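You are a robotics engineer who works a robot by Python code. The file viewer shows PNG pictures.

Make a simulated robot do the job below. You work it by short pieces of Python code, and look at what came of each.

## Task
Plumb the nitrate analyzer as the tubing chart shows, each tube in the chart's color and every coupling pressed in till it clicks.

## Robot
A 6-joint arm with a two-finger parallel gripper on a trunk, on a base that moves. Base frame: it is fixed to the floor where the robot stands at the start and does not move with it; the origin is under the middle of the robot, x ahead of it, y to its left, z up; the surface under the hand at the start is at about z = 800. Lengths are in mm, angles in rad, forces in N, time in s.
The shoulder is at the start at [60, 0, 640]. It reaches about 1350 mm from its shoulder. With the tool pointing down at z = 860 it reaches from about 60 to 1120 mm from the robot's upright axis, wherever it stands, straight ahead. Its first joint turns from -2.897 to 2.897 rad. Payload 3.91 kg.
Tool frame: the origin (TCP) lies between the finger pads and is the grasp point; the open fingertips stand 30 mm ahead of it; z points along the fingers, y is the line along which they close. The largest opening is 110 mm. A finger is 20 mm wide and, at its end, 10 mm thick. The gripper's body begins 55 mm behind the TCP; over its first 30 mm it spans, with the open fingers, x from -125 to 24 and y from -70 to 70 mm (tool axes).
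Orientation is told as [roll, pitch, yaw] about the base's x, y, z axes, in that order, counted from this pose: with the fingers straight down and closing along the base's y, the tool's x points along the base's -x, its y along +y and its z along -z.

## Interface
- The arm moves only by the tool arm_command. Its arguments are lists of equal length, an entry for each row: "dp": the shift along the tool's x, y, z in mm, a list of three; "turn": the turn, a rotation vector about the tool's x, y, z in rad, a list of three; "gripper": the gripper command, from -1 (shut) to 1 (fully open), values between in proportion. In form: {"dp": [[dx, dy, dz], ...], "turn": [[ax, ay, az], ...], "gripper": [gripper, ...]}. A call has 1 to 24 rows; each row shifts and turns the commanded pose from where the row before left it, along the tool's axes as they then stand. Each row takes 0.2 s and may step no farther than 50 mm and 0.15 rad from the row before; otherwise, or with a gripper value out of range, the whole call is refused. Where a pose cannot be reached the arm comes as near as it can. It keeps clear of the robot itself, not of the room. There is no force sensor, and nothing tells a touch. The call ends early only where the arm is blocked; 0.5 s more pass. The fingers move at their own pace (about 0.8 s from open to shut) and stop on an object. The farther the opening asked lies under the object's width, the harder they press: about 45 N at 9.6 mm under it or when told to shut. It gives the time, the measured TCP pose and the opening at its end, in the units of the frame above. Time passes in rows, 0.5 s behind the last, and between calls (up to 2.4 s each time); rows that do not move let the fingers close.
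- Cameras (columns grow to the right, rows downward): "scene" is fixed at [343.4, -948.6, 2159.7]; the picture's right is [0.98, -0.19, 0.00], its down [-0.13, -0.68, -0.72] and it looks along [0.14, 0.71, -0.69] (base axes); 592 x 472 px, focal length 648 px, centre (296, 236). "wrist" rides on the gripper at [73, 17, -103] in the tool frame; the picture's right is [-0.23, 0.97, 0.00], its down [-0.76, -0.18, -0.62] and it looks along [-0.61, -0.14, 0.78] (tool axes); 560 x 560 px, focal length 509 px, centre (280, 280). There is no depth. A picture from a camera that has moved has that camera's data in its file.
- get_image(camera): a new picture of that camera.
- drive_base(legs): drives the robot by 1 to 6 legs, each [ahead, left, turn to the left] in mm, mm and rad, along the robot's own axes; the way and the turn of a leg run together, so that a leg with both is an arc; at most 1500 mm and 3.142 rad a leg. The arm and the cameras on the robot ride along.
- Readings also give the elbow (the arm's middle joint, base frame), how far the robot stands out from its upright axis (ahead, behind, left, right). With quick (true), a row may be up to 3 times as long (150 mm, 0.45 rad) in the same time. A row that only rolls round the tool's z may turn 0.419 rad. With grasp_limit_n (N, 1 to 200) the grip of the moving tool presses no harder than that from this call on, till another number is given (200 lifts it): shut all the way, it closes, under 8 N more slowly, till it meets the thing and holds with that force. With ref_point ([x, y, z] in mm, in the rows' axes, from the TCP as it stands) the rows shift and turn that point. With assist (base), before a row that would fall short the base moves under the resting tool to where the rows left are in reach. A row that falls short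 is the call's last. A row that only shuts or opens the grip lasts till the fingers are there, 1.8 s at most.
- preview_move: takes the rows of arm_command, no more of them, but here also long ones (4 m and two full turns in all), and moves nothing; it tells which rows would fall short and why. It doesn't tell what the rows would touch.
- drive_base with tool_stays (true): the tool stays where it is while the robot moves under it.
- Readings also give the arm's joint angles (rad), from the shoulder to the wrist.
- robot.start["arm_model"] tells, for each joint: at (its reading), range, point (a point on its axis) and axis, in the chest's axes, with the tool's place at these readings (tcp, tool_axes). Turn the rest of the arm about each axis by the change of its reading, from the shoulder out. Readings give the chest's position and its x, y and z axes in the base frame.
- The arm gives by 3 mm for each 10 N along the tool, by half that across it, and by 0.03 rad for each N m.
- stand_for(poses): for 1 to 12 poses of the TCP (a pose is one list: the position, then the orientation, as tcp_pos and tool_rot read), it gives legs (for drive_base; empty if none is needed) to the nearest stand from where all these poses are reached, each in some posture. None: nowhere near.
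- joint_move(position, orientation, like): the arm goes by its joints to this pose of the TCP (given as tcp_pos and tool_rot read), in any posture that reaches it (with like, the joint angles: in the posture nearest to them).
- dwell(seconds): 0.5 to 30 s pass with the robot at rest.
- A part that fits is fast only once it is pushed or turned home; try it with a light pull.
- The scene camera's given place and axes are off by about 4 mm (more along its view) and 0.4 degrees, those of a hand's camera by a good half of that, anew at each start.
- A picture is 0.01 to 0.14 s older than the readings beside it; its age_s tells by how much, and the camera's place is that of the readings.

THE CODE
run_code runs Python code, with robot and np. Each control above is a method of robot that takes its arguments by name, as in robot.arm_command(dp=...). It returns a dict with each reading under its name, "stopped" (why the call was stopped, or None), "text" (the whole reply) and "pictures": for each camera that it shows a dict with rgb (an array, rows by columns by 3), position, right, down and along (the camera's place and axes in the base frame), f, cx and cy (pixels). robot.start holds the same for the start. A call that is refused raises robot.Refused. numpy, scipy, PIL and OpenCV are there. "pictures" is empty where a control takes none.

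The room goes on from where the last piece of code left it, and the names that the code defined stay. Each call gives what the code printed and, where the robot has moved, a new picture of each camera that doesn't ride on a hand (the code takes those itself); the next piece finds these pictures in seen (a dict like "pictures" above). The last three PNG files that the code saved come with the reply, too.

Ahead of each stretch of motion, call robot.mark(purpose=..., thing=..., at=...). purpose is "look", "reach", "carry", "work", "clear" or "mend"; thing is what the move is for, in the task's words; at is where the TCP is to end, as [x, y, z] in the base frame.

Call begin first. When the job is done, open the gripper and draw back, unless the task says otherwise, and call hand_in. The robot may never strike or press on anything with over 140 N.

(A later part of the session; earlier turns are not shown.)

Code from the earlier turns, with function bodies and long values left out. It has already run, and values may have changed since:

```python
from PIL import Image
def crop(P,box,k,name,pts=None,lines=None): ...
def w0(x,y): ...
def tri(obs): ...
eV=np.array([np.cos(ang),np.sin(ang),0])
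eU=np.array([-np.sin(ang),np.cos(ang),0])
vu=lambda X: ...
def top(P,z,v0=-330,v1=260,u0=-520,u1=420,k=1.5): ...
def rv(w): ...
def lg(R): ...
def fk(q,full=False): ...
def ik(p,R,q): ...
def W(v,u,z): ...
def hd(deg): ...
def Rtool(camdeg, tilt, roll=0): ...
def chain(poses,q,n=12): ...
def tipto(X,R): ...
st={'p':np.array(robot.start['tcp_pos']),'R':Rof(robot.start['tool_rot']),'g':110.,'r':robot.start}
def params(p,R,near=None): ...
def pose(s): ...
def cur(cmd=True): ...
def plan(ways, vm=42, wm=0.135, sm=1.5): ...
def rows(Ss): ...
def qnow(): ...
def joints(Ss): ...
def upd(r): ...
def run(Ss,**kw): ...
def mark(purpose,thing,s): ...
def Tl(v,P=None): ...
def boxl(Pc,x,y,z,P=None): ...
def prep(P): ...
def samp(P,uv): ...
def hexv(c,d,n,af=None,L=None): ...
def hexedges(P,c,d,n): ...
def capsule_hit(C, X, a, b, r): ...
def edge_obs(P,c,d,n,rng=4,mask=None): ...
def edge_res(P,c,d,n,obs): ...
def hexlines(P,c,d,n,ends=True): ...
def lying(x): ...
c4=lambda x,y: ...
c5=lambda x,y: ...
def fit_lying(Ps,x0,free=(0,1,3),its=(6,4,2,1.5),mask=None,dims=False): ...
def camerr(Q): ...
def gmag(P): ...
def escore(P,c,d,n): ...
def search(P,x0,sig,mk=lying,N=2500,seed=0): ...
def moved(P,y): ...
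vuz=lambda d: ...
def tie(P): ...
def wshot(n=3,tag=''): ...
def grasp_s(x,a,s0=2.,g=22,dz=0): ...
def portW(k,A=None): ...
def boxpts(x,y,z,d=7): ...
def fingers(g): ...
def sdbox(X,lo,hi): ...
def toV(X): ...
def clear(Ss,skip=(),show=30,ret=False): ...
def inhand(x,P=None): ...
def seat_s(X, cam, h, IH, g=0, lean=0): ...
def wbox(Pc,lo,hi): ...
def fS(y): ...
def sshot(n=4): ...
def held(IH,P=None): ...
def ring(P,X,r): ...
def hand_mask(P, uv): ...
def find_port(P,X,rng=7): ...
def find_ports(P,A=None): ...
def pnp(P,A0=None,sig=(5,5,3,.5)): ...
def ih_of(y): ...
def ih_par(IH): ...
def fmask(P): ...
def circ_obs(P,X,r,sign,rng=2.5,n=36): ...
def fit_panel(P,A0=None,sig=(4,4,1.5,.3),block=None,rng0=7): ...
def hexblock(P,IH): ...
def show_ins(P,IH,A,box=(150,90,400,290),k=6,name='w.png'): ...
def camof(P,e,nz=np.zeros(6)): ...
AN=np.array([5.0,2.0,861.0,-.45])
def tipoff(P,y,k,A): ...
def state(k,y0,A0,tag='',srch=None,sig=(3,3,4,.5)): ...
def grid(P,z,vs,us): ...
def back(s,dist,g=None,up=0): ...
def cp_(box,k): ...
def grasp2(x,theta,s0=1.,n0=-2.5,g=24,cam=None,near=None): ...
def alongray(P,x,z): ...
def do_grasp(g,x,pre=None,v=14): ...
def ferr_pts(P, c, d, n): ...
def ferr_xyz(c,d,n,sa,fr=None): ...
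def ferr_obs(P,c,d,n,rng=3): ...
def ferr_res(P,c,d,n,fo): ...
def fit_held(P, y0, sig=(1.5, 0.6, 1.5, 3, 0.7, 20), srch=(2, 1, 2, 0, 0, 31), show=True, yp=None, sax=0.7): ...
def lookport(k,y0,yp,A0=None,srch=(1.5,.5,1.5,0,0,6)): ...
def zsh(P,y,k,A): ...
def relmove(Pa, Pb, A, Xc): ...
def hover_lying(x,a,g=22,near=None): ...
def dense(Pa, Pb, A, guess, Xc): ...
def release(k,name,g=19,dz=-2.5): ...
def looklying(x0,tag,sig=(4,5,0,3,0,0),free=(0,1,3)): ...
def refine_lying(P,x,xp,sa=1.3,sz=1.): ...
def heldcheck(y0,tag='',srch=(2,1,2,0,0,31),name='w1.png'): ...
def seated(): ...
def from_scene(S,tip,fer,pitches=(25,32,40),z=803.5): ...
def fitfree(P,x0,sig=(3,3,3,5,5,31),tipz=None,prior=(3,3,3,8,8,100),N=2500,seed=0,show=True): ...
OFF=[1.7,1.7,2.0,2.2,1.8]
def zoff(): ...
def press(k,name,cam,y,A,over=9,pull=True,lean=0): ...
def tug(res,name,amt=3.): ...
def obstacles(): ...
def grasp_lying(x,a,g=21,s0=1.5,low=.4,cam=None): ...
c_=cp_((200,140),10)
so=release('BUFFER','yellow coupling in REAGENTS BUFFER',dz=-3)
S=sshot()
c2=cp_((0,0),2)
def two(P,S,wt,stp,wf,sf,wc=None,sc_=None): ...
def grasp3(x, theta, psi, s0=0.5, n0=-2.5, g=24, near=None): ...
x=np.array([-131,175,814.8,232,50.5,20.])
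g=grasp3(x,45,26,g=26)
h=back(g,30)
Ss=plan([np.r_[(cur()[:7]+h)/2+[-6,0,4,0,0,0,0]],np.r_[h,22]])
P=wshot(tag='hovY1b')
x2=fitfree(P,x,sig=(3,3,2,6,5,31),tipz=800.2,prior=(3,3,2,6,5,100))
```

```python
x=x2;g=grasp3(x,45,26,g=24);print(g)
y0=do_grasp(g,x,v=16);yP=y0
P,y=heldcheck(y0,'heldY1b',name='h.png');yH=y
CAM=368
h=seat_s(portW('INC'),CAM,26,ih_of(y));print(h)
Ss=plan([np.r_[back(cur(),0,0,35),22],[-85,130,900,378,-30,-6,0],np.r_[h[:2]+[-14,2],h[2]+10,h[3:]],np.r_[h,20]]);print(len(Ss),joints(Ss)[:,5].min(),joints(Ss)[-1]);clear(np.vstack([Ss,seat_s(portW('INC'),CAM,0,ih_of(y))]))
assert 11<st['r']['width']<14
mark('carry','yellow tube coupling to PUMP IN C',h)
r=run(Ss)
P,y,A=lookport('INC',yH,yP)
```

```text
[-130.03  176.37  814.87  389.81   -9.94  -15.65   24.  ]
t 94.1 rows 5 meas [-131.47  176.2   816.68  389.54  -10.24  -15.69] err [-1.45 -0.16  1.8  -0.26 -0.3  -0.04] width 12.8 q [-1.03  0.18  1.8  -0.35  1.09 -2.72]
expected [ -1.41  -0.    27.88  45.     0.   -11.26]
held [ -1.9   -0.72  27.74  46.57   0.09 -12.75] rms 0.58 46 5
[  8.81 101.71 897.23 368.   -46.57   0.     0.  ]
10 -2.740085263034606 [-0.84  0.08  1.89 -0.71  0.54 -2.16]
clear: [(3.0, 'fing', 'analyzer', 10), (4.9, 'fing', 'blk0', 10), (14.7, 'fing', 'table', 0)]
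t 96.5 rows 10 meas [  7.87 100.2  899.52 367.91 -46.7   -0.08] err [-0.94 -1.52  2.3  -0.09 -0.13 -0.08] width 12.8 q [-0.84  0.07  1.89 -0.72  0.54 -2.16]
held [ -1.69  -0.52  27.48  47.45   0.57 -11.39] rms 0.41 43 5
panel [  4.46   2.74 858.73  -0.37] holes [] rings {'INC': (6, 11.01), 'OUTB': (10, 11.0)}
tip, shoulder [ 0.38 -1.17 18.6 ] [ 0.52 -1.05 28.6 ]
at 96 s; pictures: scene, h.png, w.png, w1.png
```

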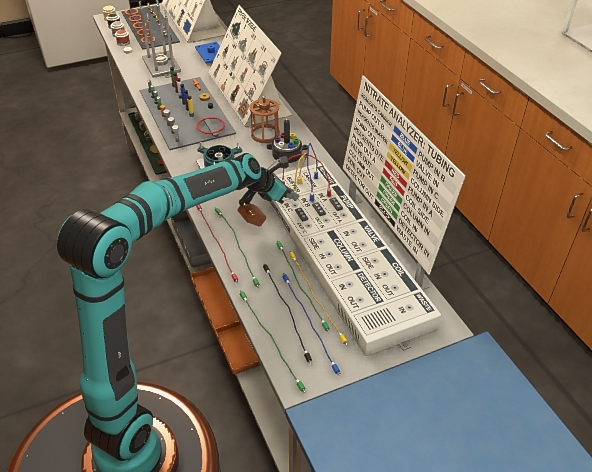

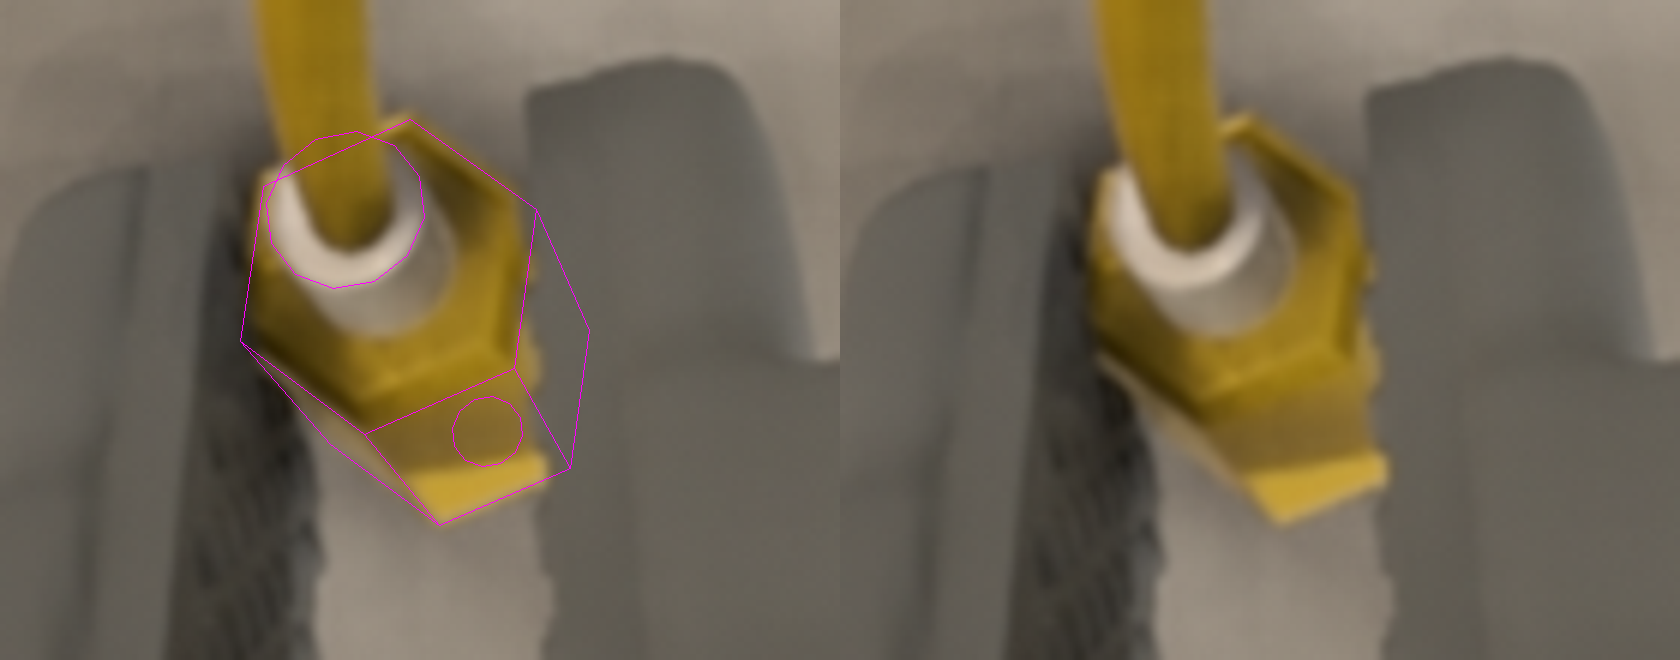

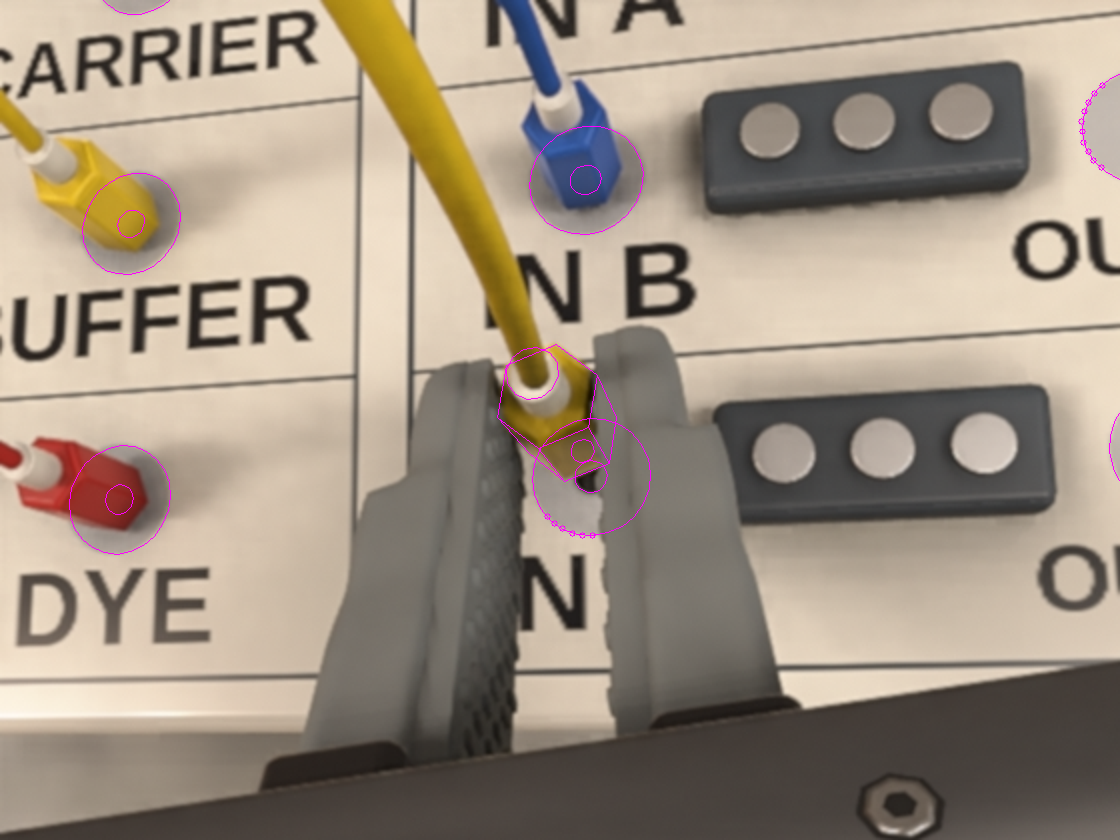

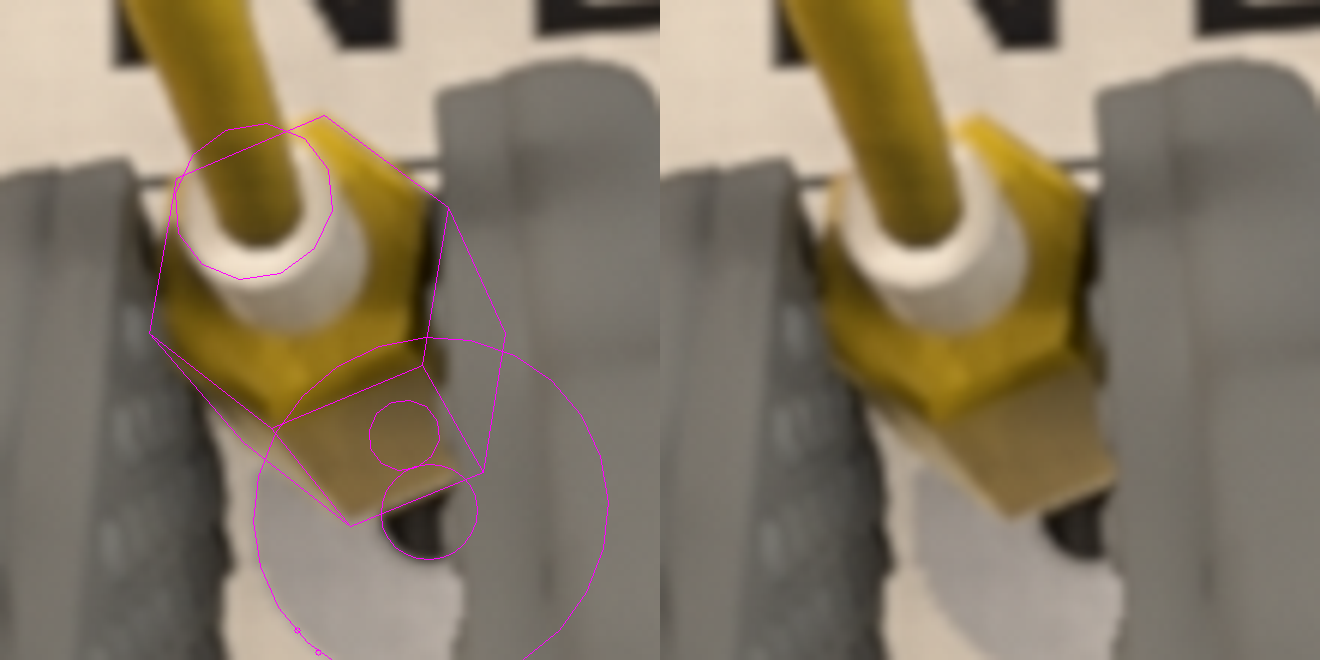

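```python
y=(y+yH)/2;AN[2]=860.
res=press('INC','yellow coupling in PUMP IN C',CAM,y,A)
S=sshot();crop(S,(170,110,460,420),4,'s.png');
```

```text
t 98.0 rows 7 meas [  6.64 100.86 871.35 367.72 -48.07   0.11] err [-1.49 -1.74 10.25 -0.28 -1.06  0.11] width 12.8 q [-0.85  0.09  1.94 -0.84  0.48 -2.02]
held [ -1.65  -0.64  27.47  47.79   0.17 -10.4 ] rms 0.39 48 6
panel [  4.46   2.74 851.95  -0.37] holes [] rings {}
PRESSED shoulder by reading -0.9 by picture [ -0.28  -0.02 -10.73] [-0.15  0.03 -0.73]
t 98.9 rows 3 meas [  7.44 100.09 871.39 367.75 -46.87  -0.27] err [-0.69 -2.5  -0.78 -0.25  0.14 -0.27] width 12.8 q [-0.84  0.09  1.93 -0.79  0.5  -2.08]
PULLED: hand held down by 3.0, moved [ 0.16  0.03 -0.  ]
at 99 s; pictures: scene, w.png, s.png
```

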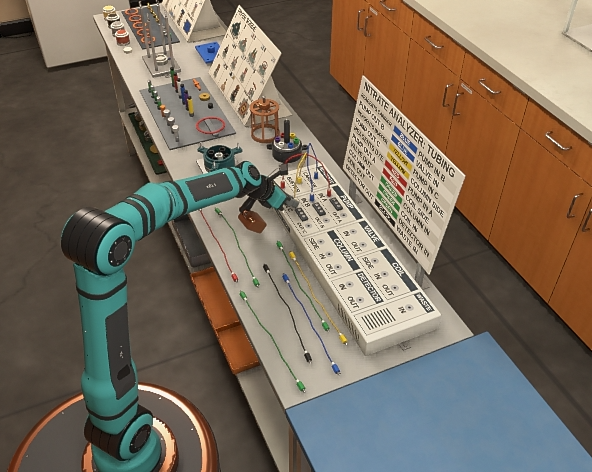

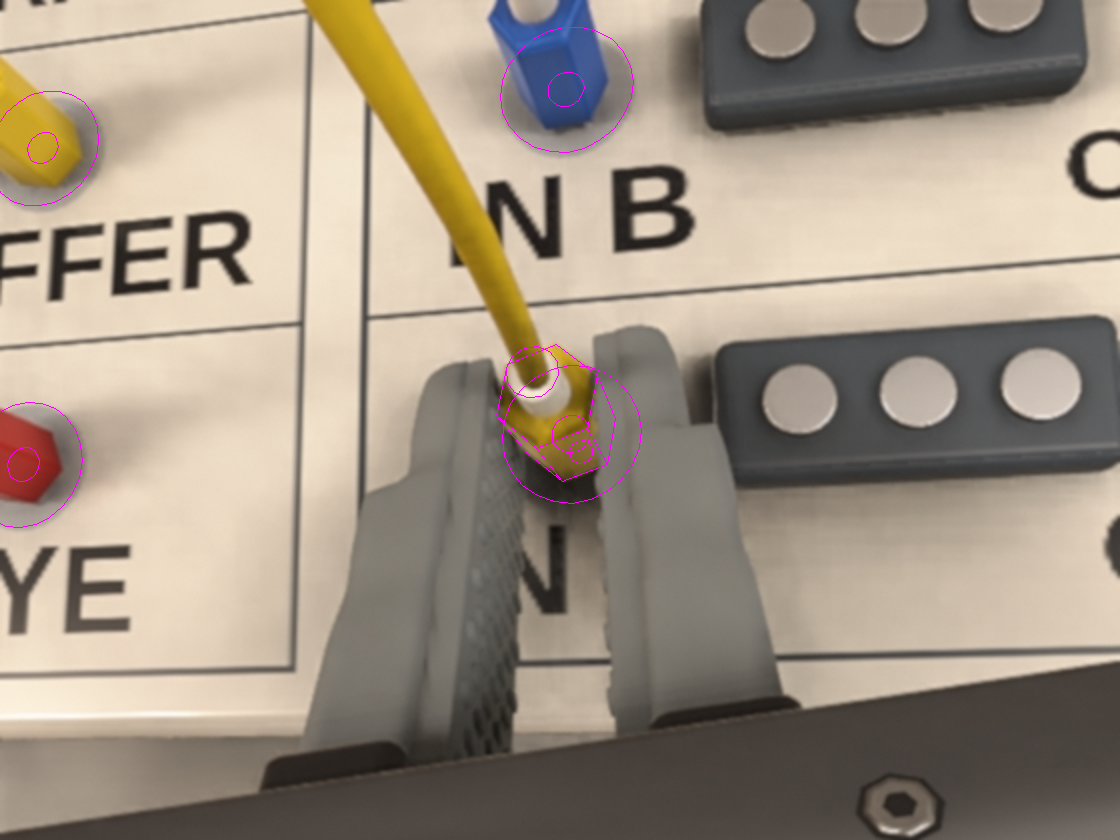

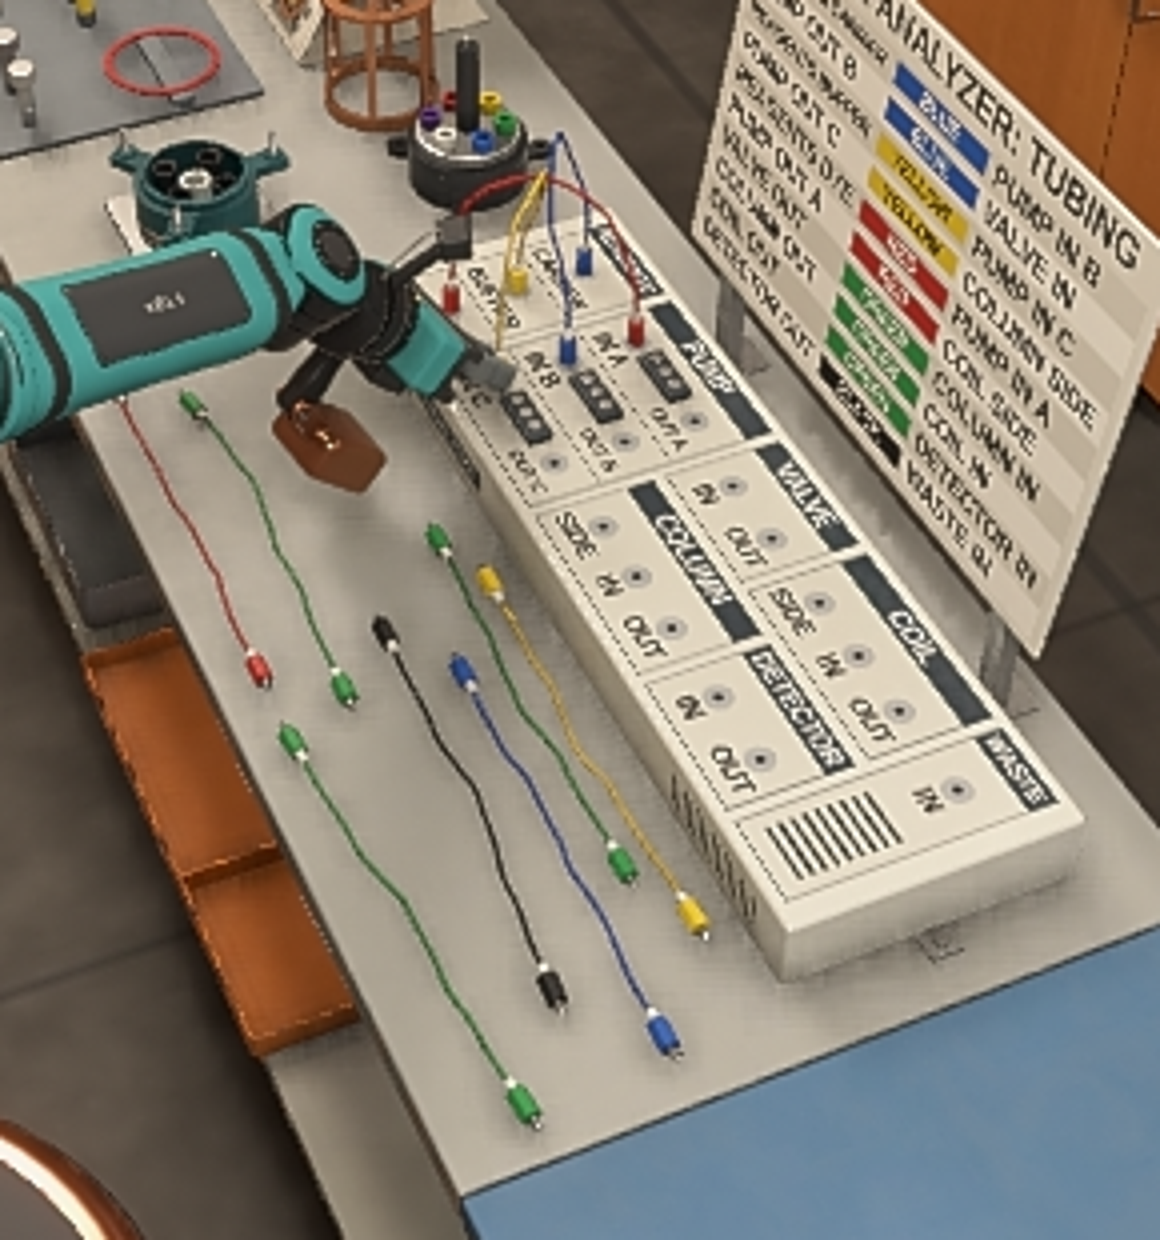

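```python
ZC=806.6
xR=[-250,-57.5,ZC,270,0,0]
def hover_lying(x,a,g=22,near=None):
    s=grasp2(list(x[:4])+[0,0],90-a,s0=1.5,n0=-5,g=g,near=near);s[2]-=1.2;h=s.copy();h[2]+=26;h[:2]+=5*np.array([np.cos(np.radians(s[3])),np.sin(np.radians(s[3]))]);return s,h
g,h=hover_lying(xR,55,g=24,near=90)
so=release('INC','yellow coupling in PUMP IN C',dz=-3);seated()
Ss=plan([np.r_[back(so,22),14],back(so,62,24,12),[-150,70,950,300,-10,0,24],[-235,-10,915,140,25,0,24],np.r_[h[:2]+[0,8],860,h[3]+5,h[4]-3,h[5:]],np.r_[h,20]],wm=.147);print(len(Ss),joints(Ss)[::4]);clear(np.vstack([Ss[2:],g]),show=25)
mark('reach','right coupling of the second red tube',g)
r=run(Ss)
P,x=looklying(xR,'hovR1b');x=refine_lying(P,x,xR,sa=1.5,sz=.8)
```

```text
t 99.6 rows 2 meas [  7.14 102.78 870.16 367.68 -47.04   0.2 ] err [-0.99  0.18  0.98 -0.32 -0.03  0.2 ] width 19.1 q [-0.84  0.09  1.93 -0.79  0.5  -2.07]
41 [[-0.85  0.09  1.93 -0.79  0.5  -2.07]
 [-0.92  0.01  1.88 -0.67  0.79 -2.04]
 [-0.94  0.06  1.74 -0.45  1.23 -1.75]
 [-0.89  0.05  1.69 -0.18  1.43 -1.39]
 [-0.83  0.01  1.74 -0.04  1.42 -0.9 ]
 [-0.8  -0.06  1.84  0.03  1.3  -0.38]
 [-0.82 -0.15  1.94 -0.05  1.15  0.24]
 [-0.9  -0.2   2.01 -0.28  1.13  0.97]
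 [-1.   -0.17  2.03 -0.49  1.29  1.67]
 [-1.05 -0.04  2.04 -0.65  1.58  2.24]
 [-1.02  0.09  2.05 -0.63  1.75  2.5 ]]
clear: [(-0.8, 'fing', 'table', 39), (8.6, 'cam', 'table', 39), (21.4, 'fing', 'INC', 0)]
t 108.7 rows 41 meas [-249.97  -54.37  835.02   90.04   54.83   -0.  ] err [ 0.03 -0.37  0.6   0.04 -0.17 -0.  ] width 23.8 q [-1.01  0.09  2.05 -0.62  1.75  2.49]
lying [-251.18  -57.86  806.6   269.23    0.      0.  ] 0.34 80 from [-250.   -57.5  806.6  270. ]
refined [-251.2   -57.82  806.56  269.41]
at 109 s; pictures: scene, w.png
```

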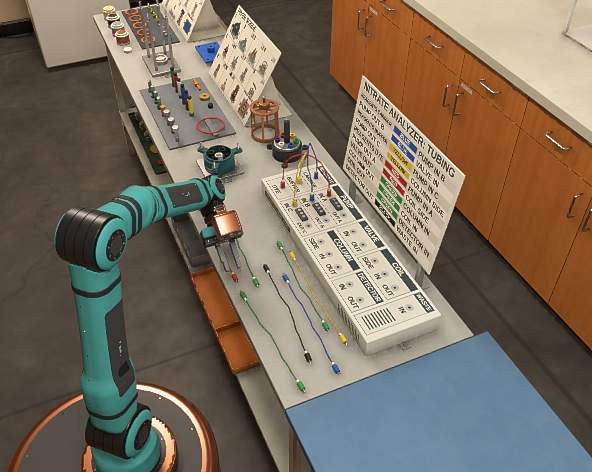

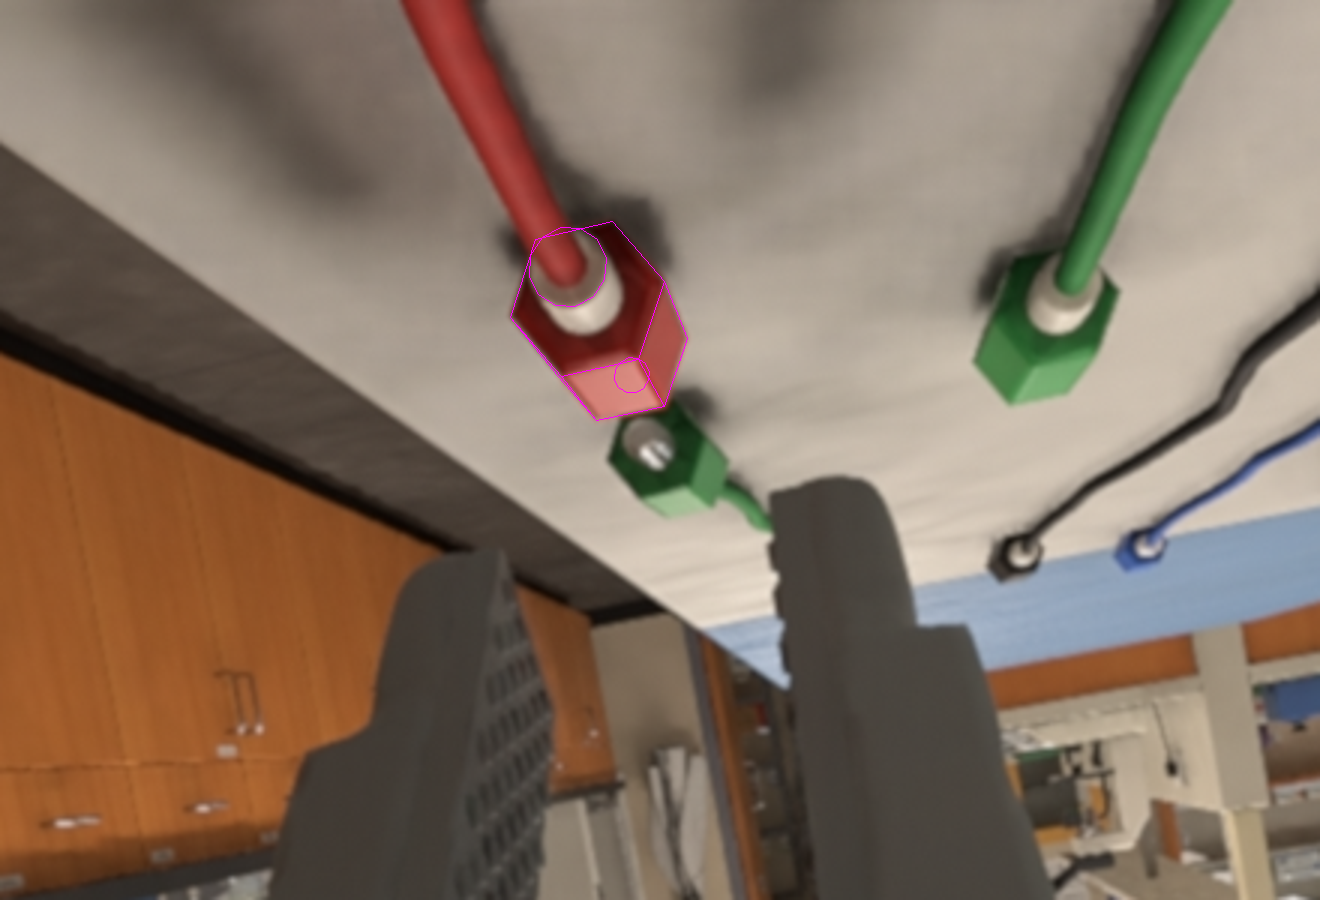

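```python
g=grasp_lying(x,55,22,s0=1.5,low=.3);print(g)
y0=do_grasp(g,x,v=13);yP=y0
P,y=heldcheck(y0,'heldR1b',name='h.png');yH=y
CAM=85
h=seat_s(portW('OUTA'),CAM,26,ih_of(y));print(h)
Ss=plan([np.r_[back(cur(),0,0,40),22],[-215,-72,950,89,35,0,0],[-130,-72,1015,88,10,0,0],[20,-55,1005,86,-20,0,0],np.r_[h[:2]+[-10,-14],h[2]+20,h[3:]],np.r_[h,20]],vm=38);print(len(Ss),joints(Ss)[-1]);clear(np.vstack([Ss,seat_s(portW('OUTA'),CAM,0,ih_of(y))]))
assert 11<st['r']['width']<14
mark('carry','red tube coupling to PUMP OUT A',h)
r=run(Ss)
P,y,A=lookport('OUTA',yH,yP)
```

```text
[-251.21  -59.32  808.17   89.41   55.      0.     22.  ]
t 110.5 rows 6 meas [-252.6   -59.64  809.6    89.46   54.78   -0.2 ] err [-1.39 -0.32  1.42  0.05 -0.22 -0.2 ] width 13.3 q [-1.01  0.1   2.08 -0.62  1.71  2.53]
expected [ 2.19 -0.   29.7  35.    0.    0.  ]
held [ 1.06 -0.44 29.58 36.53 -0.02 -0.73] rms 0.37 53 10
[121.38   0.46 895.43  85.   -36.53   0.     0.  ]
19 [-0.4   0.34  1.49  0.66  1.2   1.62]
clear: [(3.5, 'fing', 'analyzer', 19), (5.8, 'fing', 'table', 0), (7.4, 'copper', 'analyzer', 19), (15.2, 'cam', 'table', 0), (17.2, 'fing', 'blk2', 19)]
t 114.7 rows 19 meas [118.36  -0.35 896.43  84.9  -36.96  -0.27] err [-3.02 -0.81  1.   -0.1  -0.43 -0.27] width 13.3 q [-0.4   0.33  1.5   0.67  1.2   1.62]
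held [ 1.46 -0.52 29.29 36.42 -0.81  0.15] rms 0.42 55 12
panel [  5.65  -0.17 861.47  -0.43] holes ['OUTB', 'OUTC'] rings {'OUTA': (7, 11.09), 'OUTB': (28, 11.01), 'OUTC': (23, 11.04)}
tip, shoulder [-1.01  2.35 15.  ] [-0.87  2.32 24.99]
at 115 s; pictures: scene, h.png, w.png, w1.png
```

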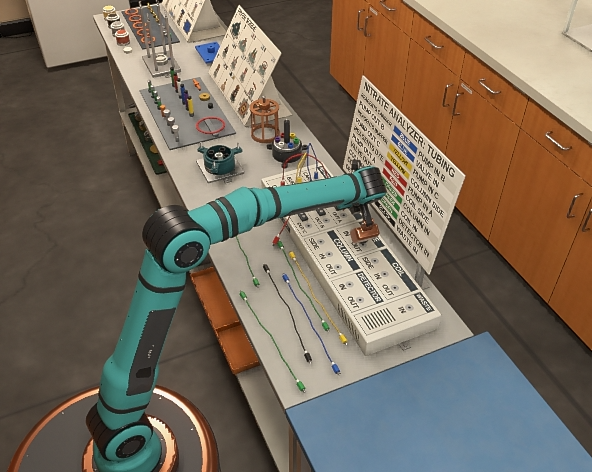

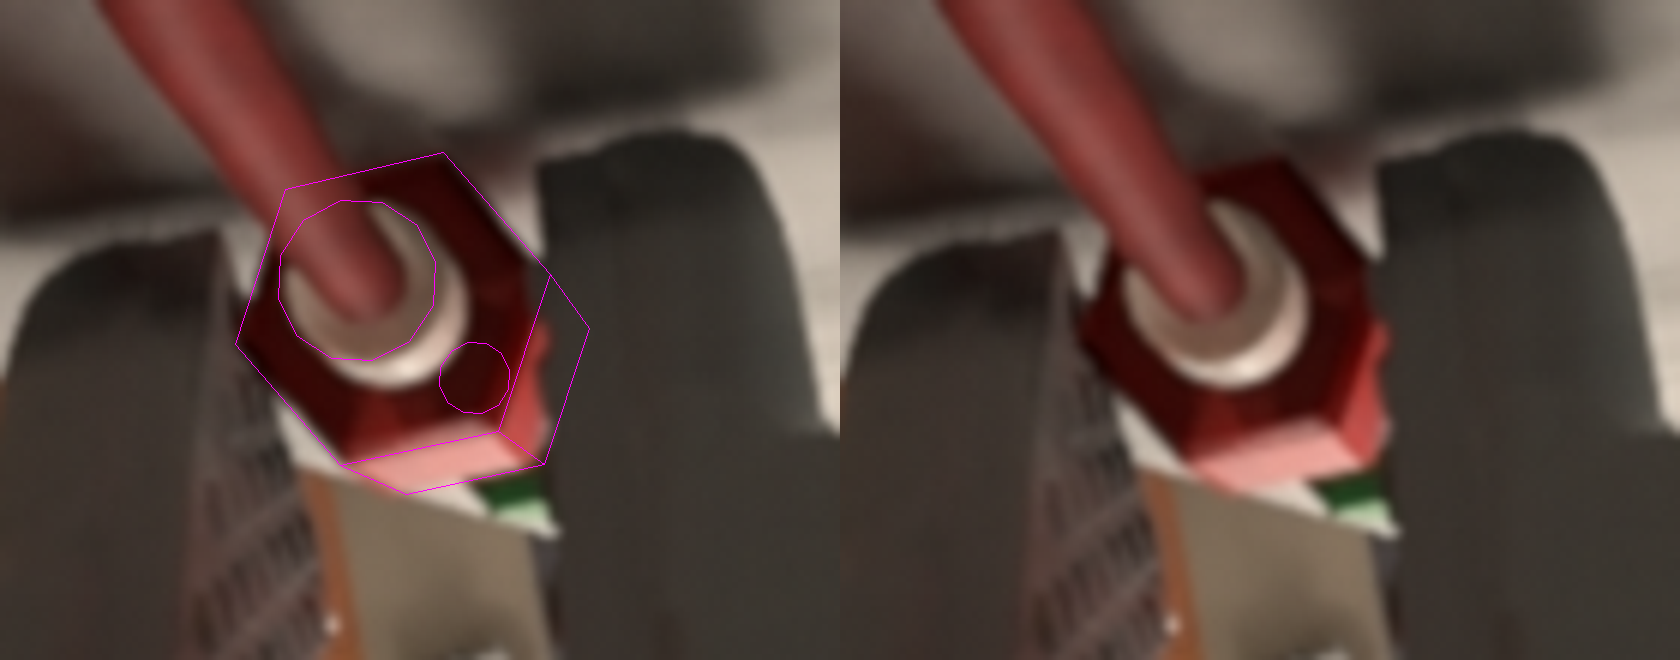

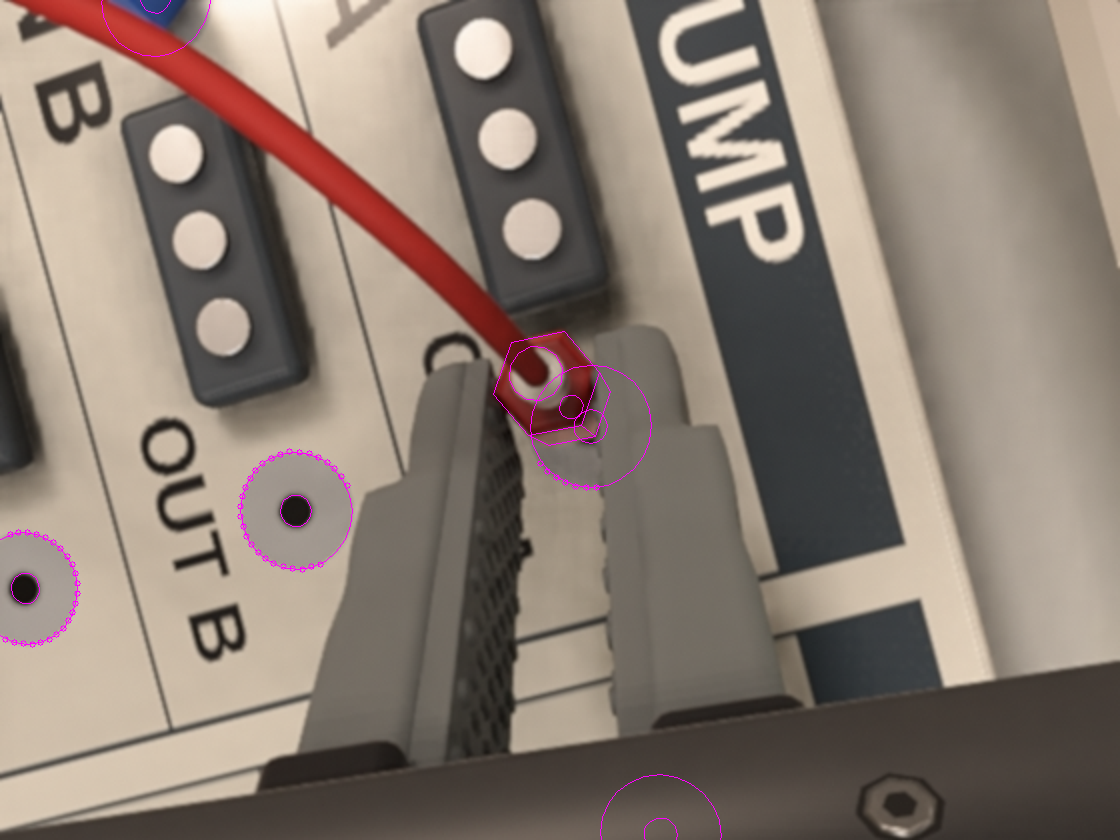

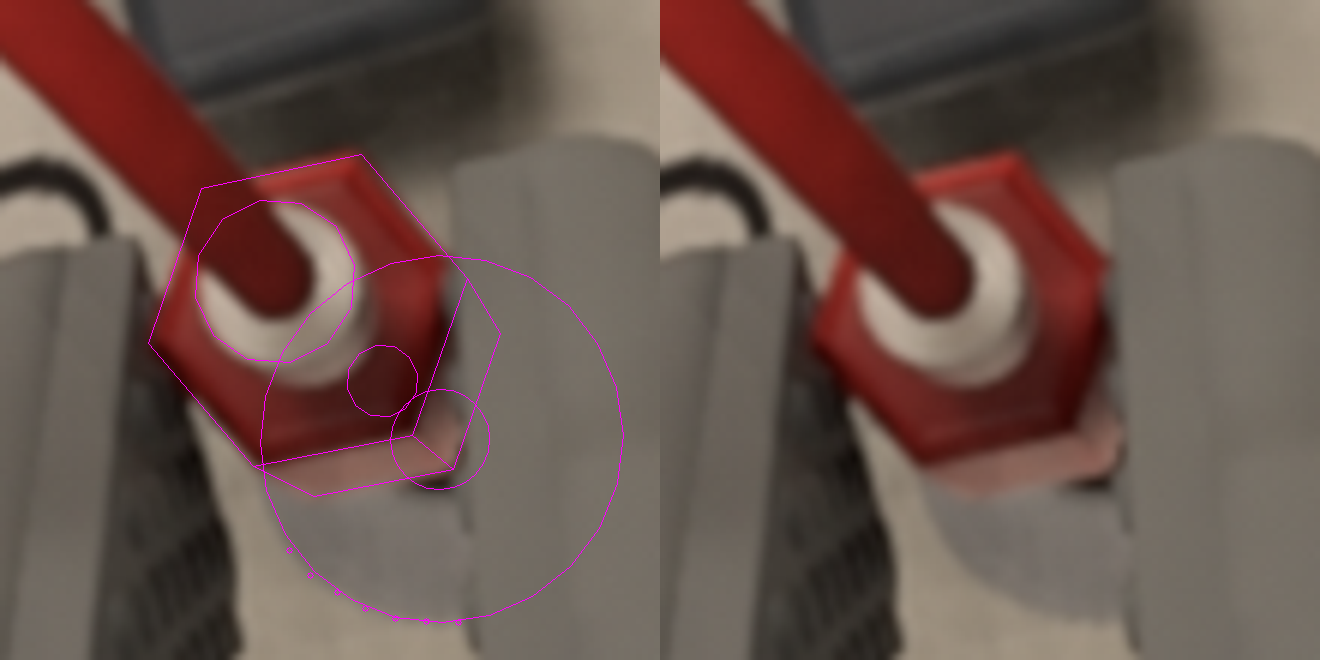

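```python
OFF+=[1.,.6,1.4]
res=press('OUTA','red coupling in PUMP OUT A',CAM,y,A)
S=sshot();crop(S,(220,190,340,300),10,'s.png');
```

```text
t 116.7 rows 7 meas [121.38  -4.28 870.58  84.85 -35.18  -0.05] err [-0.87 -2.43  9.42 -0.15  1.24 -0.05] width 13.6 q [-0.4   0.35  1.52  0.65  1.17  1.61]
held [ 2.72 -0.83 29.57 30.96 -0.87 -6.72] rms 0.42 58 6
panel [  6.35   2.81 854.26  -0.21] holes ['OUTB'] rings {'OUTA': (9, 11.0), 'OUTB': (36, 11.03)}
PRESSED shoulder by reading -0.6 by picture [ -0.89  -0.27 -11.43] [-0.83 -1.23 -1.48]
t 118.4 rows 3 meas [121.15  -5.68 870.85  84.65 -35.41   0.33] err [-1.1  -3.83 -1.73 -0.35  1.01  0.33] width 11.6 q [-0.4   0.35  1.52  0.65  1.18  1.61]
PULLED: hand held down by 2.7, moved [0.11 0.04 1.14]
at 118 s; pictures: scene, w.png, s.png
```

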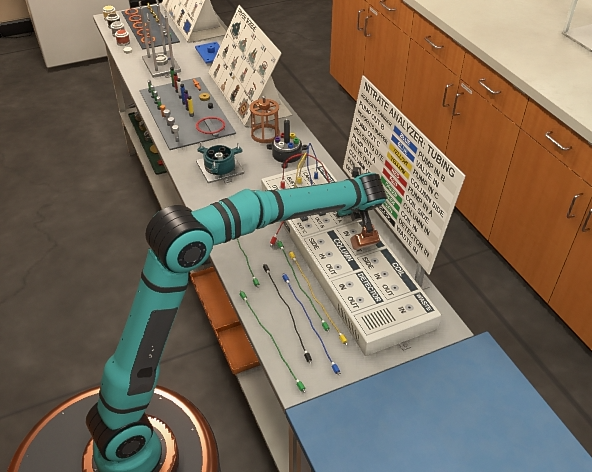

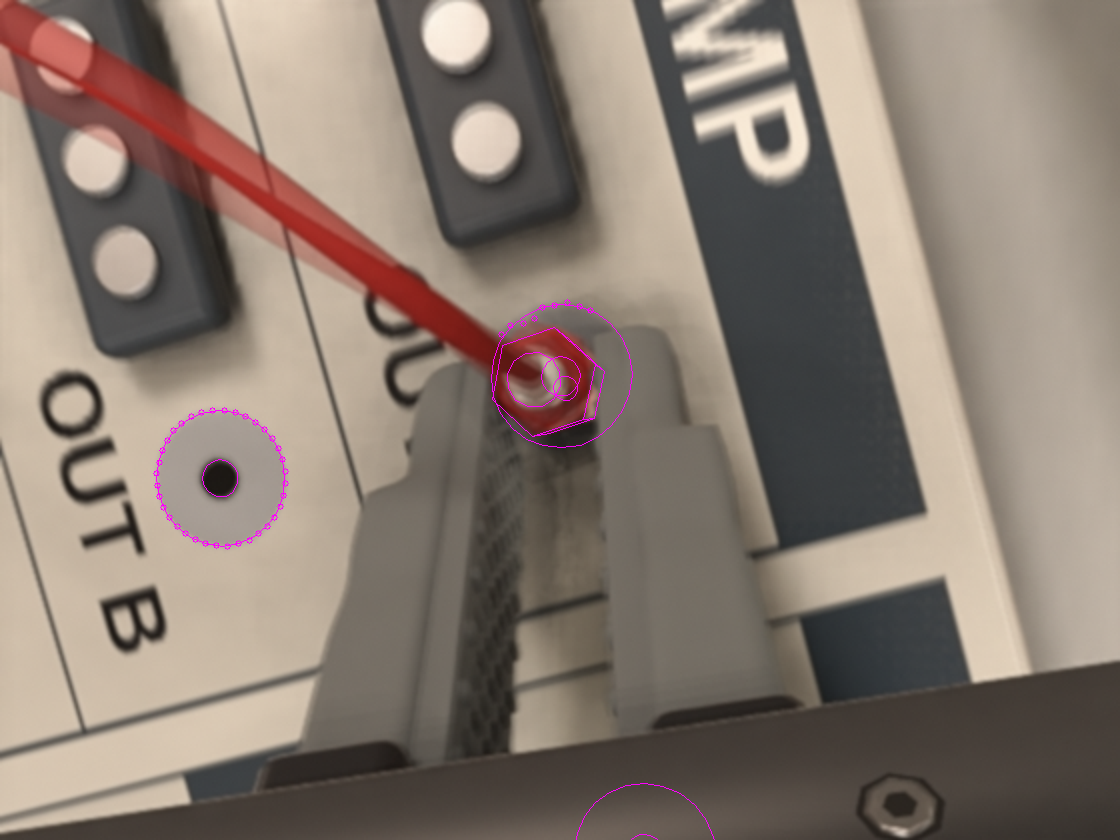

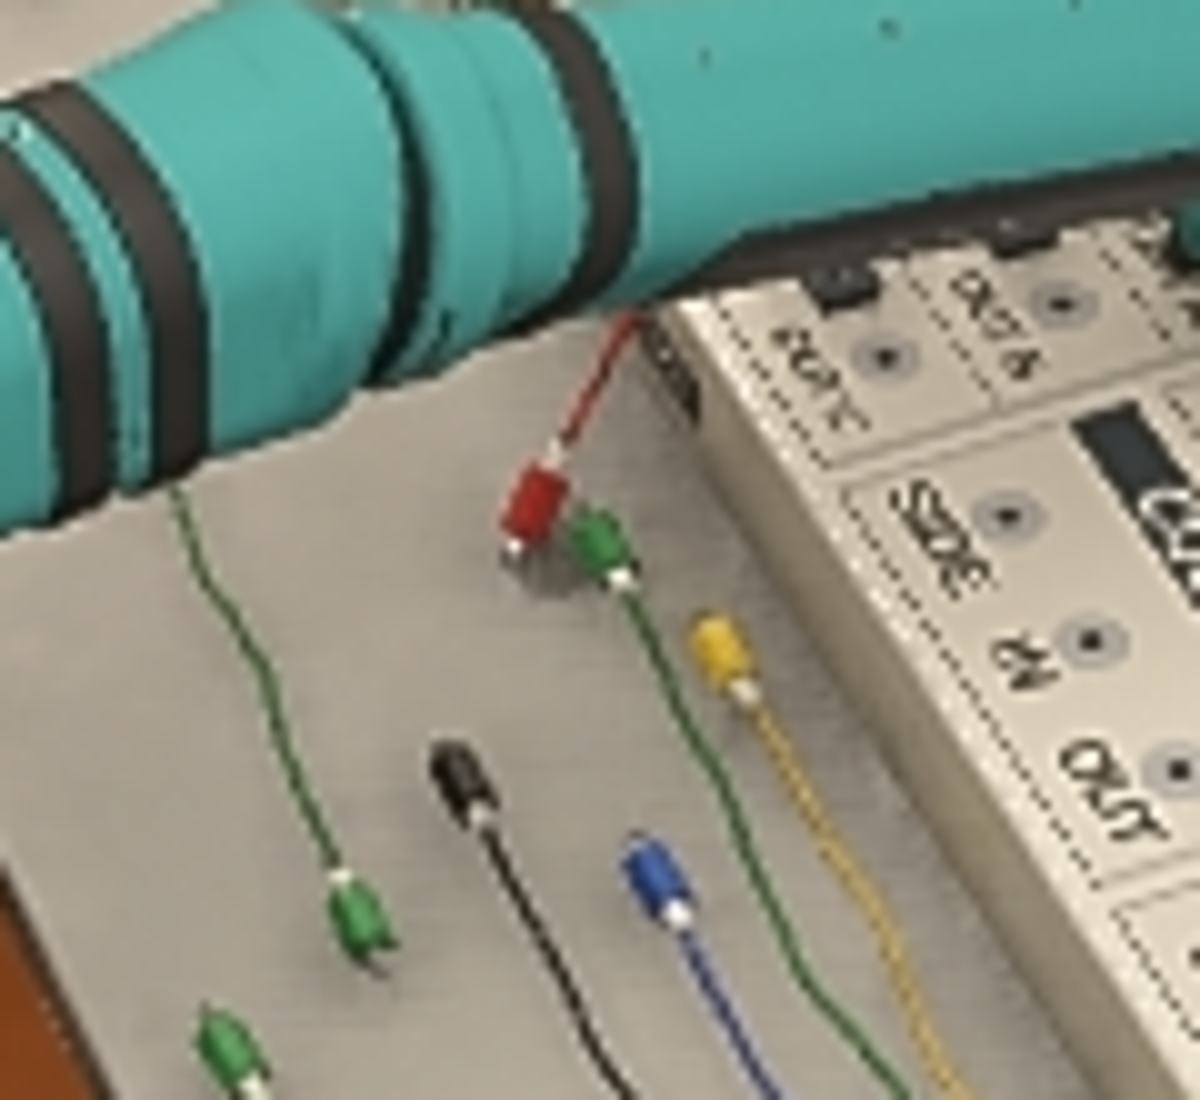

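```python
Pq=wshot(tag='chkOUTA')
yq=fit_held(Pq,[2,-.45,29.5,35,0,-27],srch=(2.5,.5,1,3,0,8),yp=y);Aq=fit_panel(Pq,np.r_[A[:2]+[0,2],863.5,A[3]],sig=(3,3,3,.5),block=hexblock(Pq,ih_of(yq)))
print(tipoff(Pq,yq,'OUTA',Aq),'moved since the pull picture',relmove(res['P2'],Pq,Aq,portW('OUTA',Aq)))
show_ins(Pq,ih_of(yq),Aq,box=(200,130,340,250),k=6,name='w1.png');a=np.array(Image.open('w1.png'));b=crop(Pq,(200,130,340,250),6,'w1.png');Image.fromarray(np.hstack([a,b])).save('w1.png')
crop(Pq,(0,0,560,420),2,'w.png');
```

```text
held [  3.57  -0.73  30.01  32.28  -0.15 -28.83] rms 0.35 42 15
panel [  6.27   2.62 864.25  -0.18] holes ['OUTB'] rings {'OUTA': (5, 11.06), 'OUTB': (36, 11.02)}
(array([-0.42,  0.3 , -9.9 ]), array([-0.45, -0.42,  0.07])) moved since the pull picture [-0.01  0.   -0.03]
at 118 s; pictures: w1.png, w.png
```

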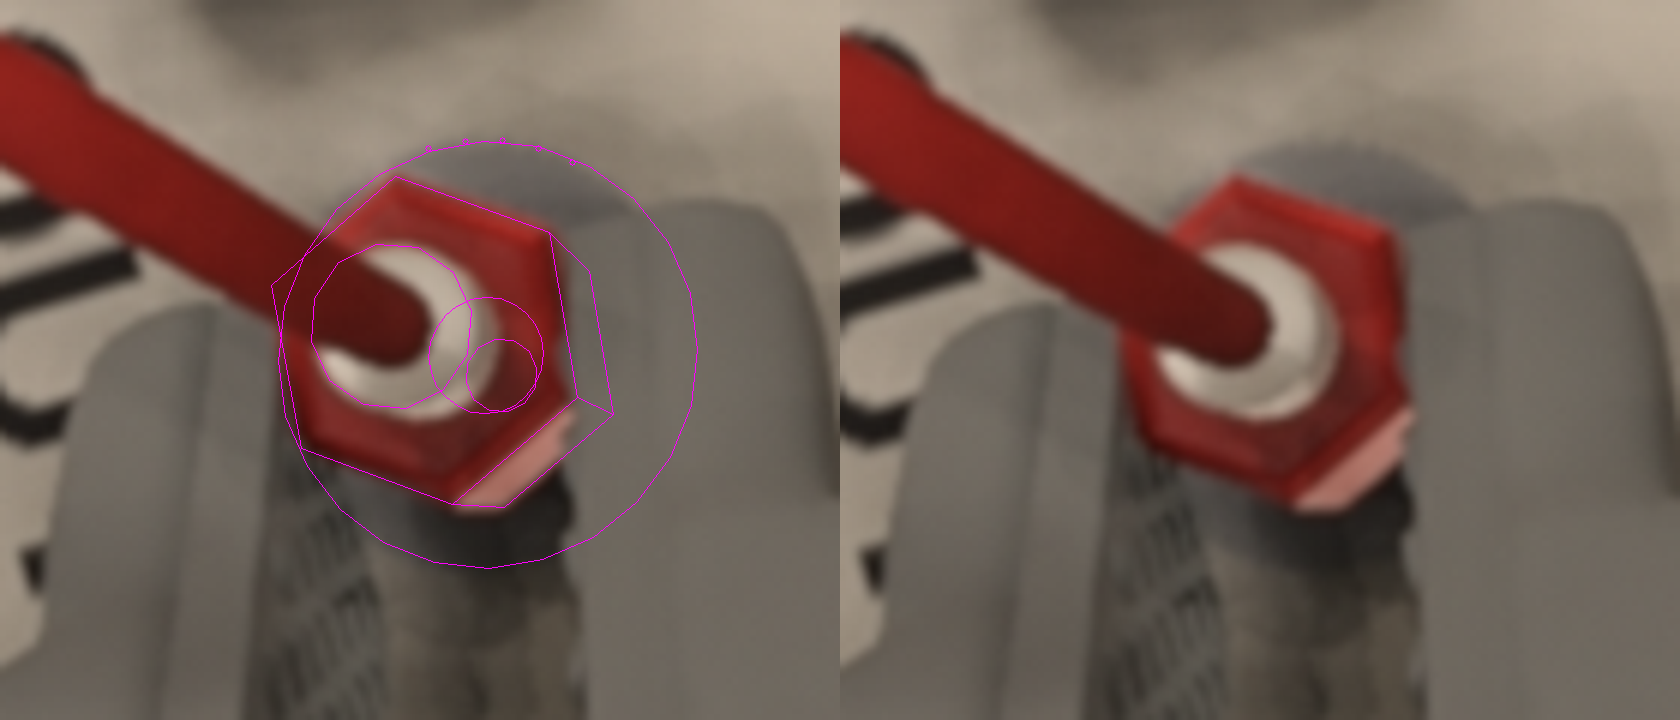

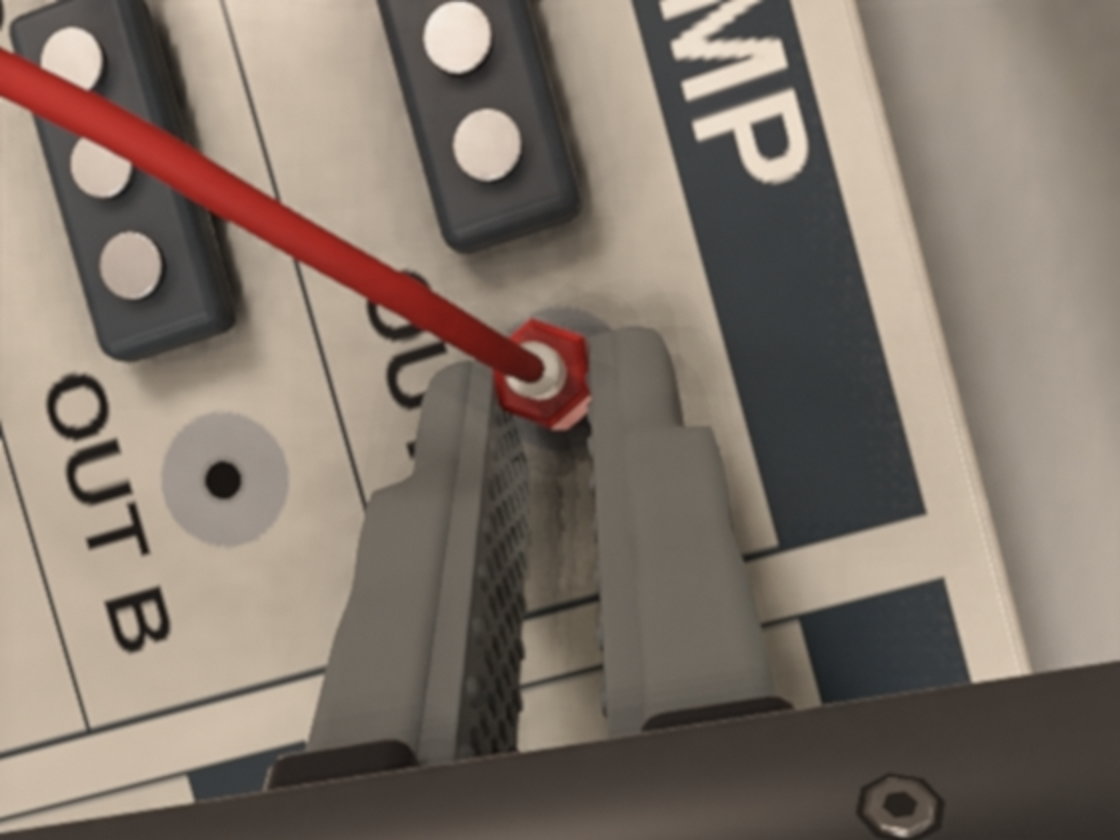

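```python
s_=cur();s_[0]-=.3;s_[1]-=2.2;s_[2]+=.5;s_[4]+=1.5
mark('work','light pull on red coupling in PUMP OUT A',s_)
run(np.array([s_,s_]))
Pr=wshot(tag='chk2OUTA');print('moved',relmove(Pq,Pr,Aq,portW('OUTA',Aq)))
yr=fit_held(Pr,yq,srch=None,yp=yq);Ar=fit_panel(Pr,Aq+[0,-2,.5,0],sig=(3,3,3,.5),block=hexblock(Pr,ih_of(yr)));print(tipoff(Pr,yr,'OUTA',Ar))
crop(Pr,(0,0,560,420),2,'w.png');
```

```text
t 119.3 rows 2 meas [121.28  -5.15 874.34  84.63 -34.72  -0.28] err [-0.67 -1.1   1.26 -0.37  0.2  -0.28] width 11.6 q [-0.41  0.34  1.52  0.64  1.18  1.62]
moved [-0.15 -0.21  3.56]
held [  3.73  -0.66  29.75  32.21  -0.1  -29.  ] rms 0.33 42 15
panel [  6.24   0.26 862.2   -0.19] holes ['OUTB'] rings {'OUTB': (36, 10.99)}
(array([-0.64,  0.01, -7.16]), array([-0.67, -0.47,  2.83]))
at 119 s; pictures: scene, w.png
```

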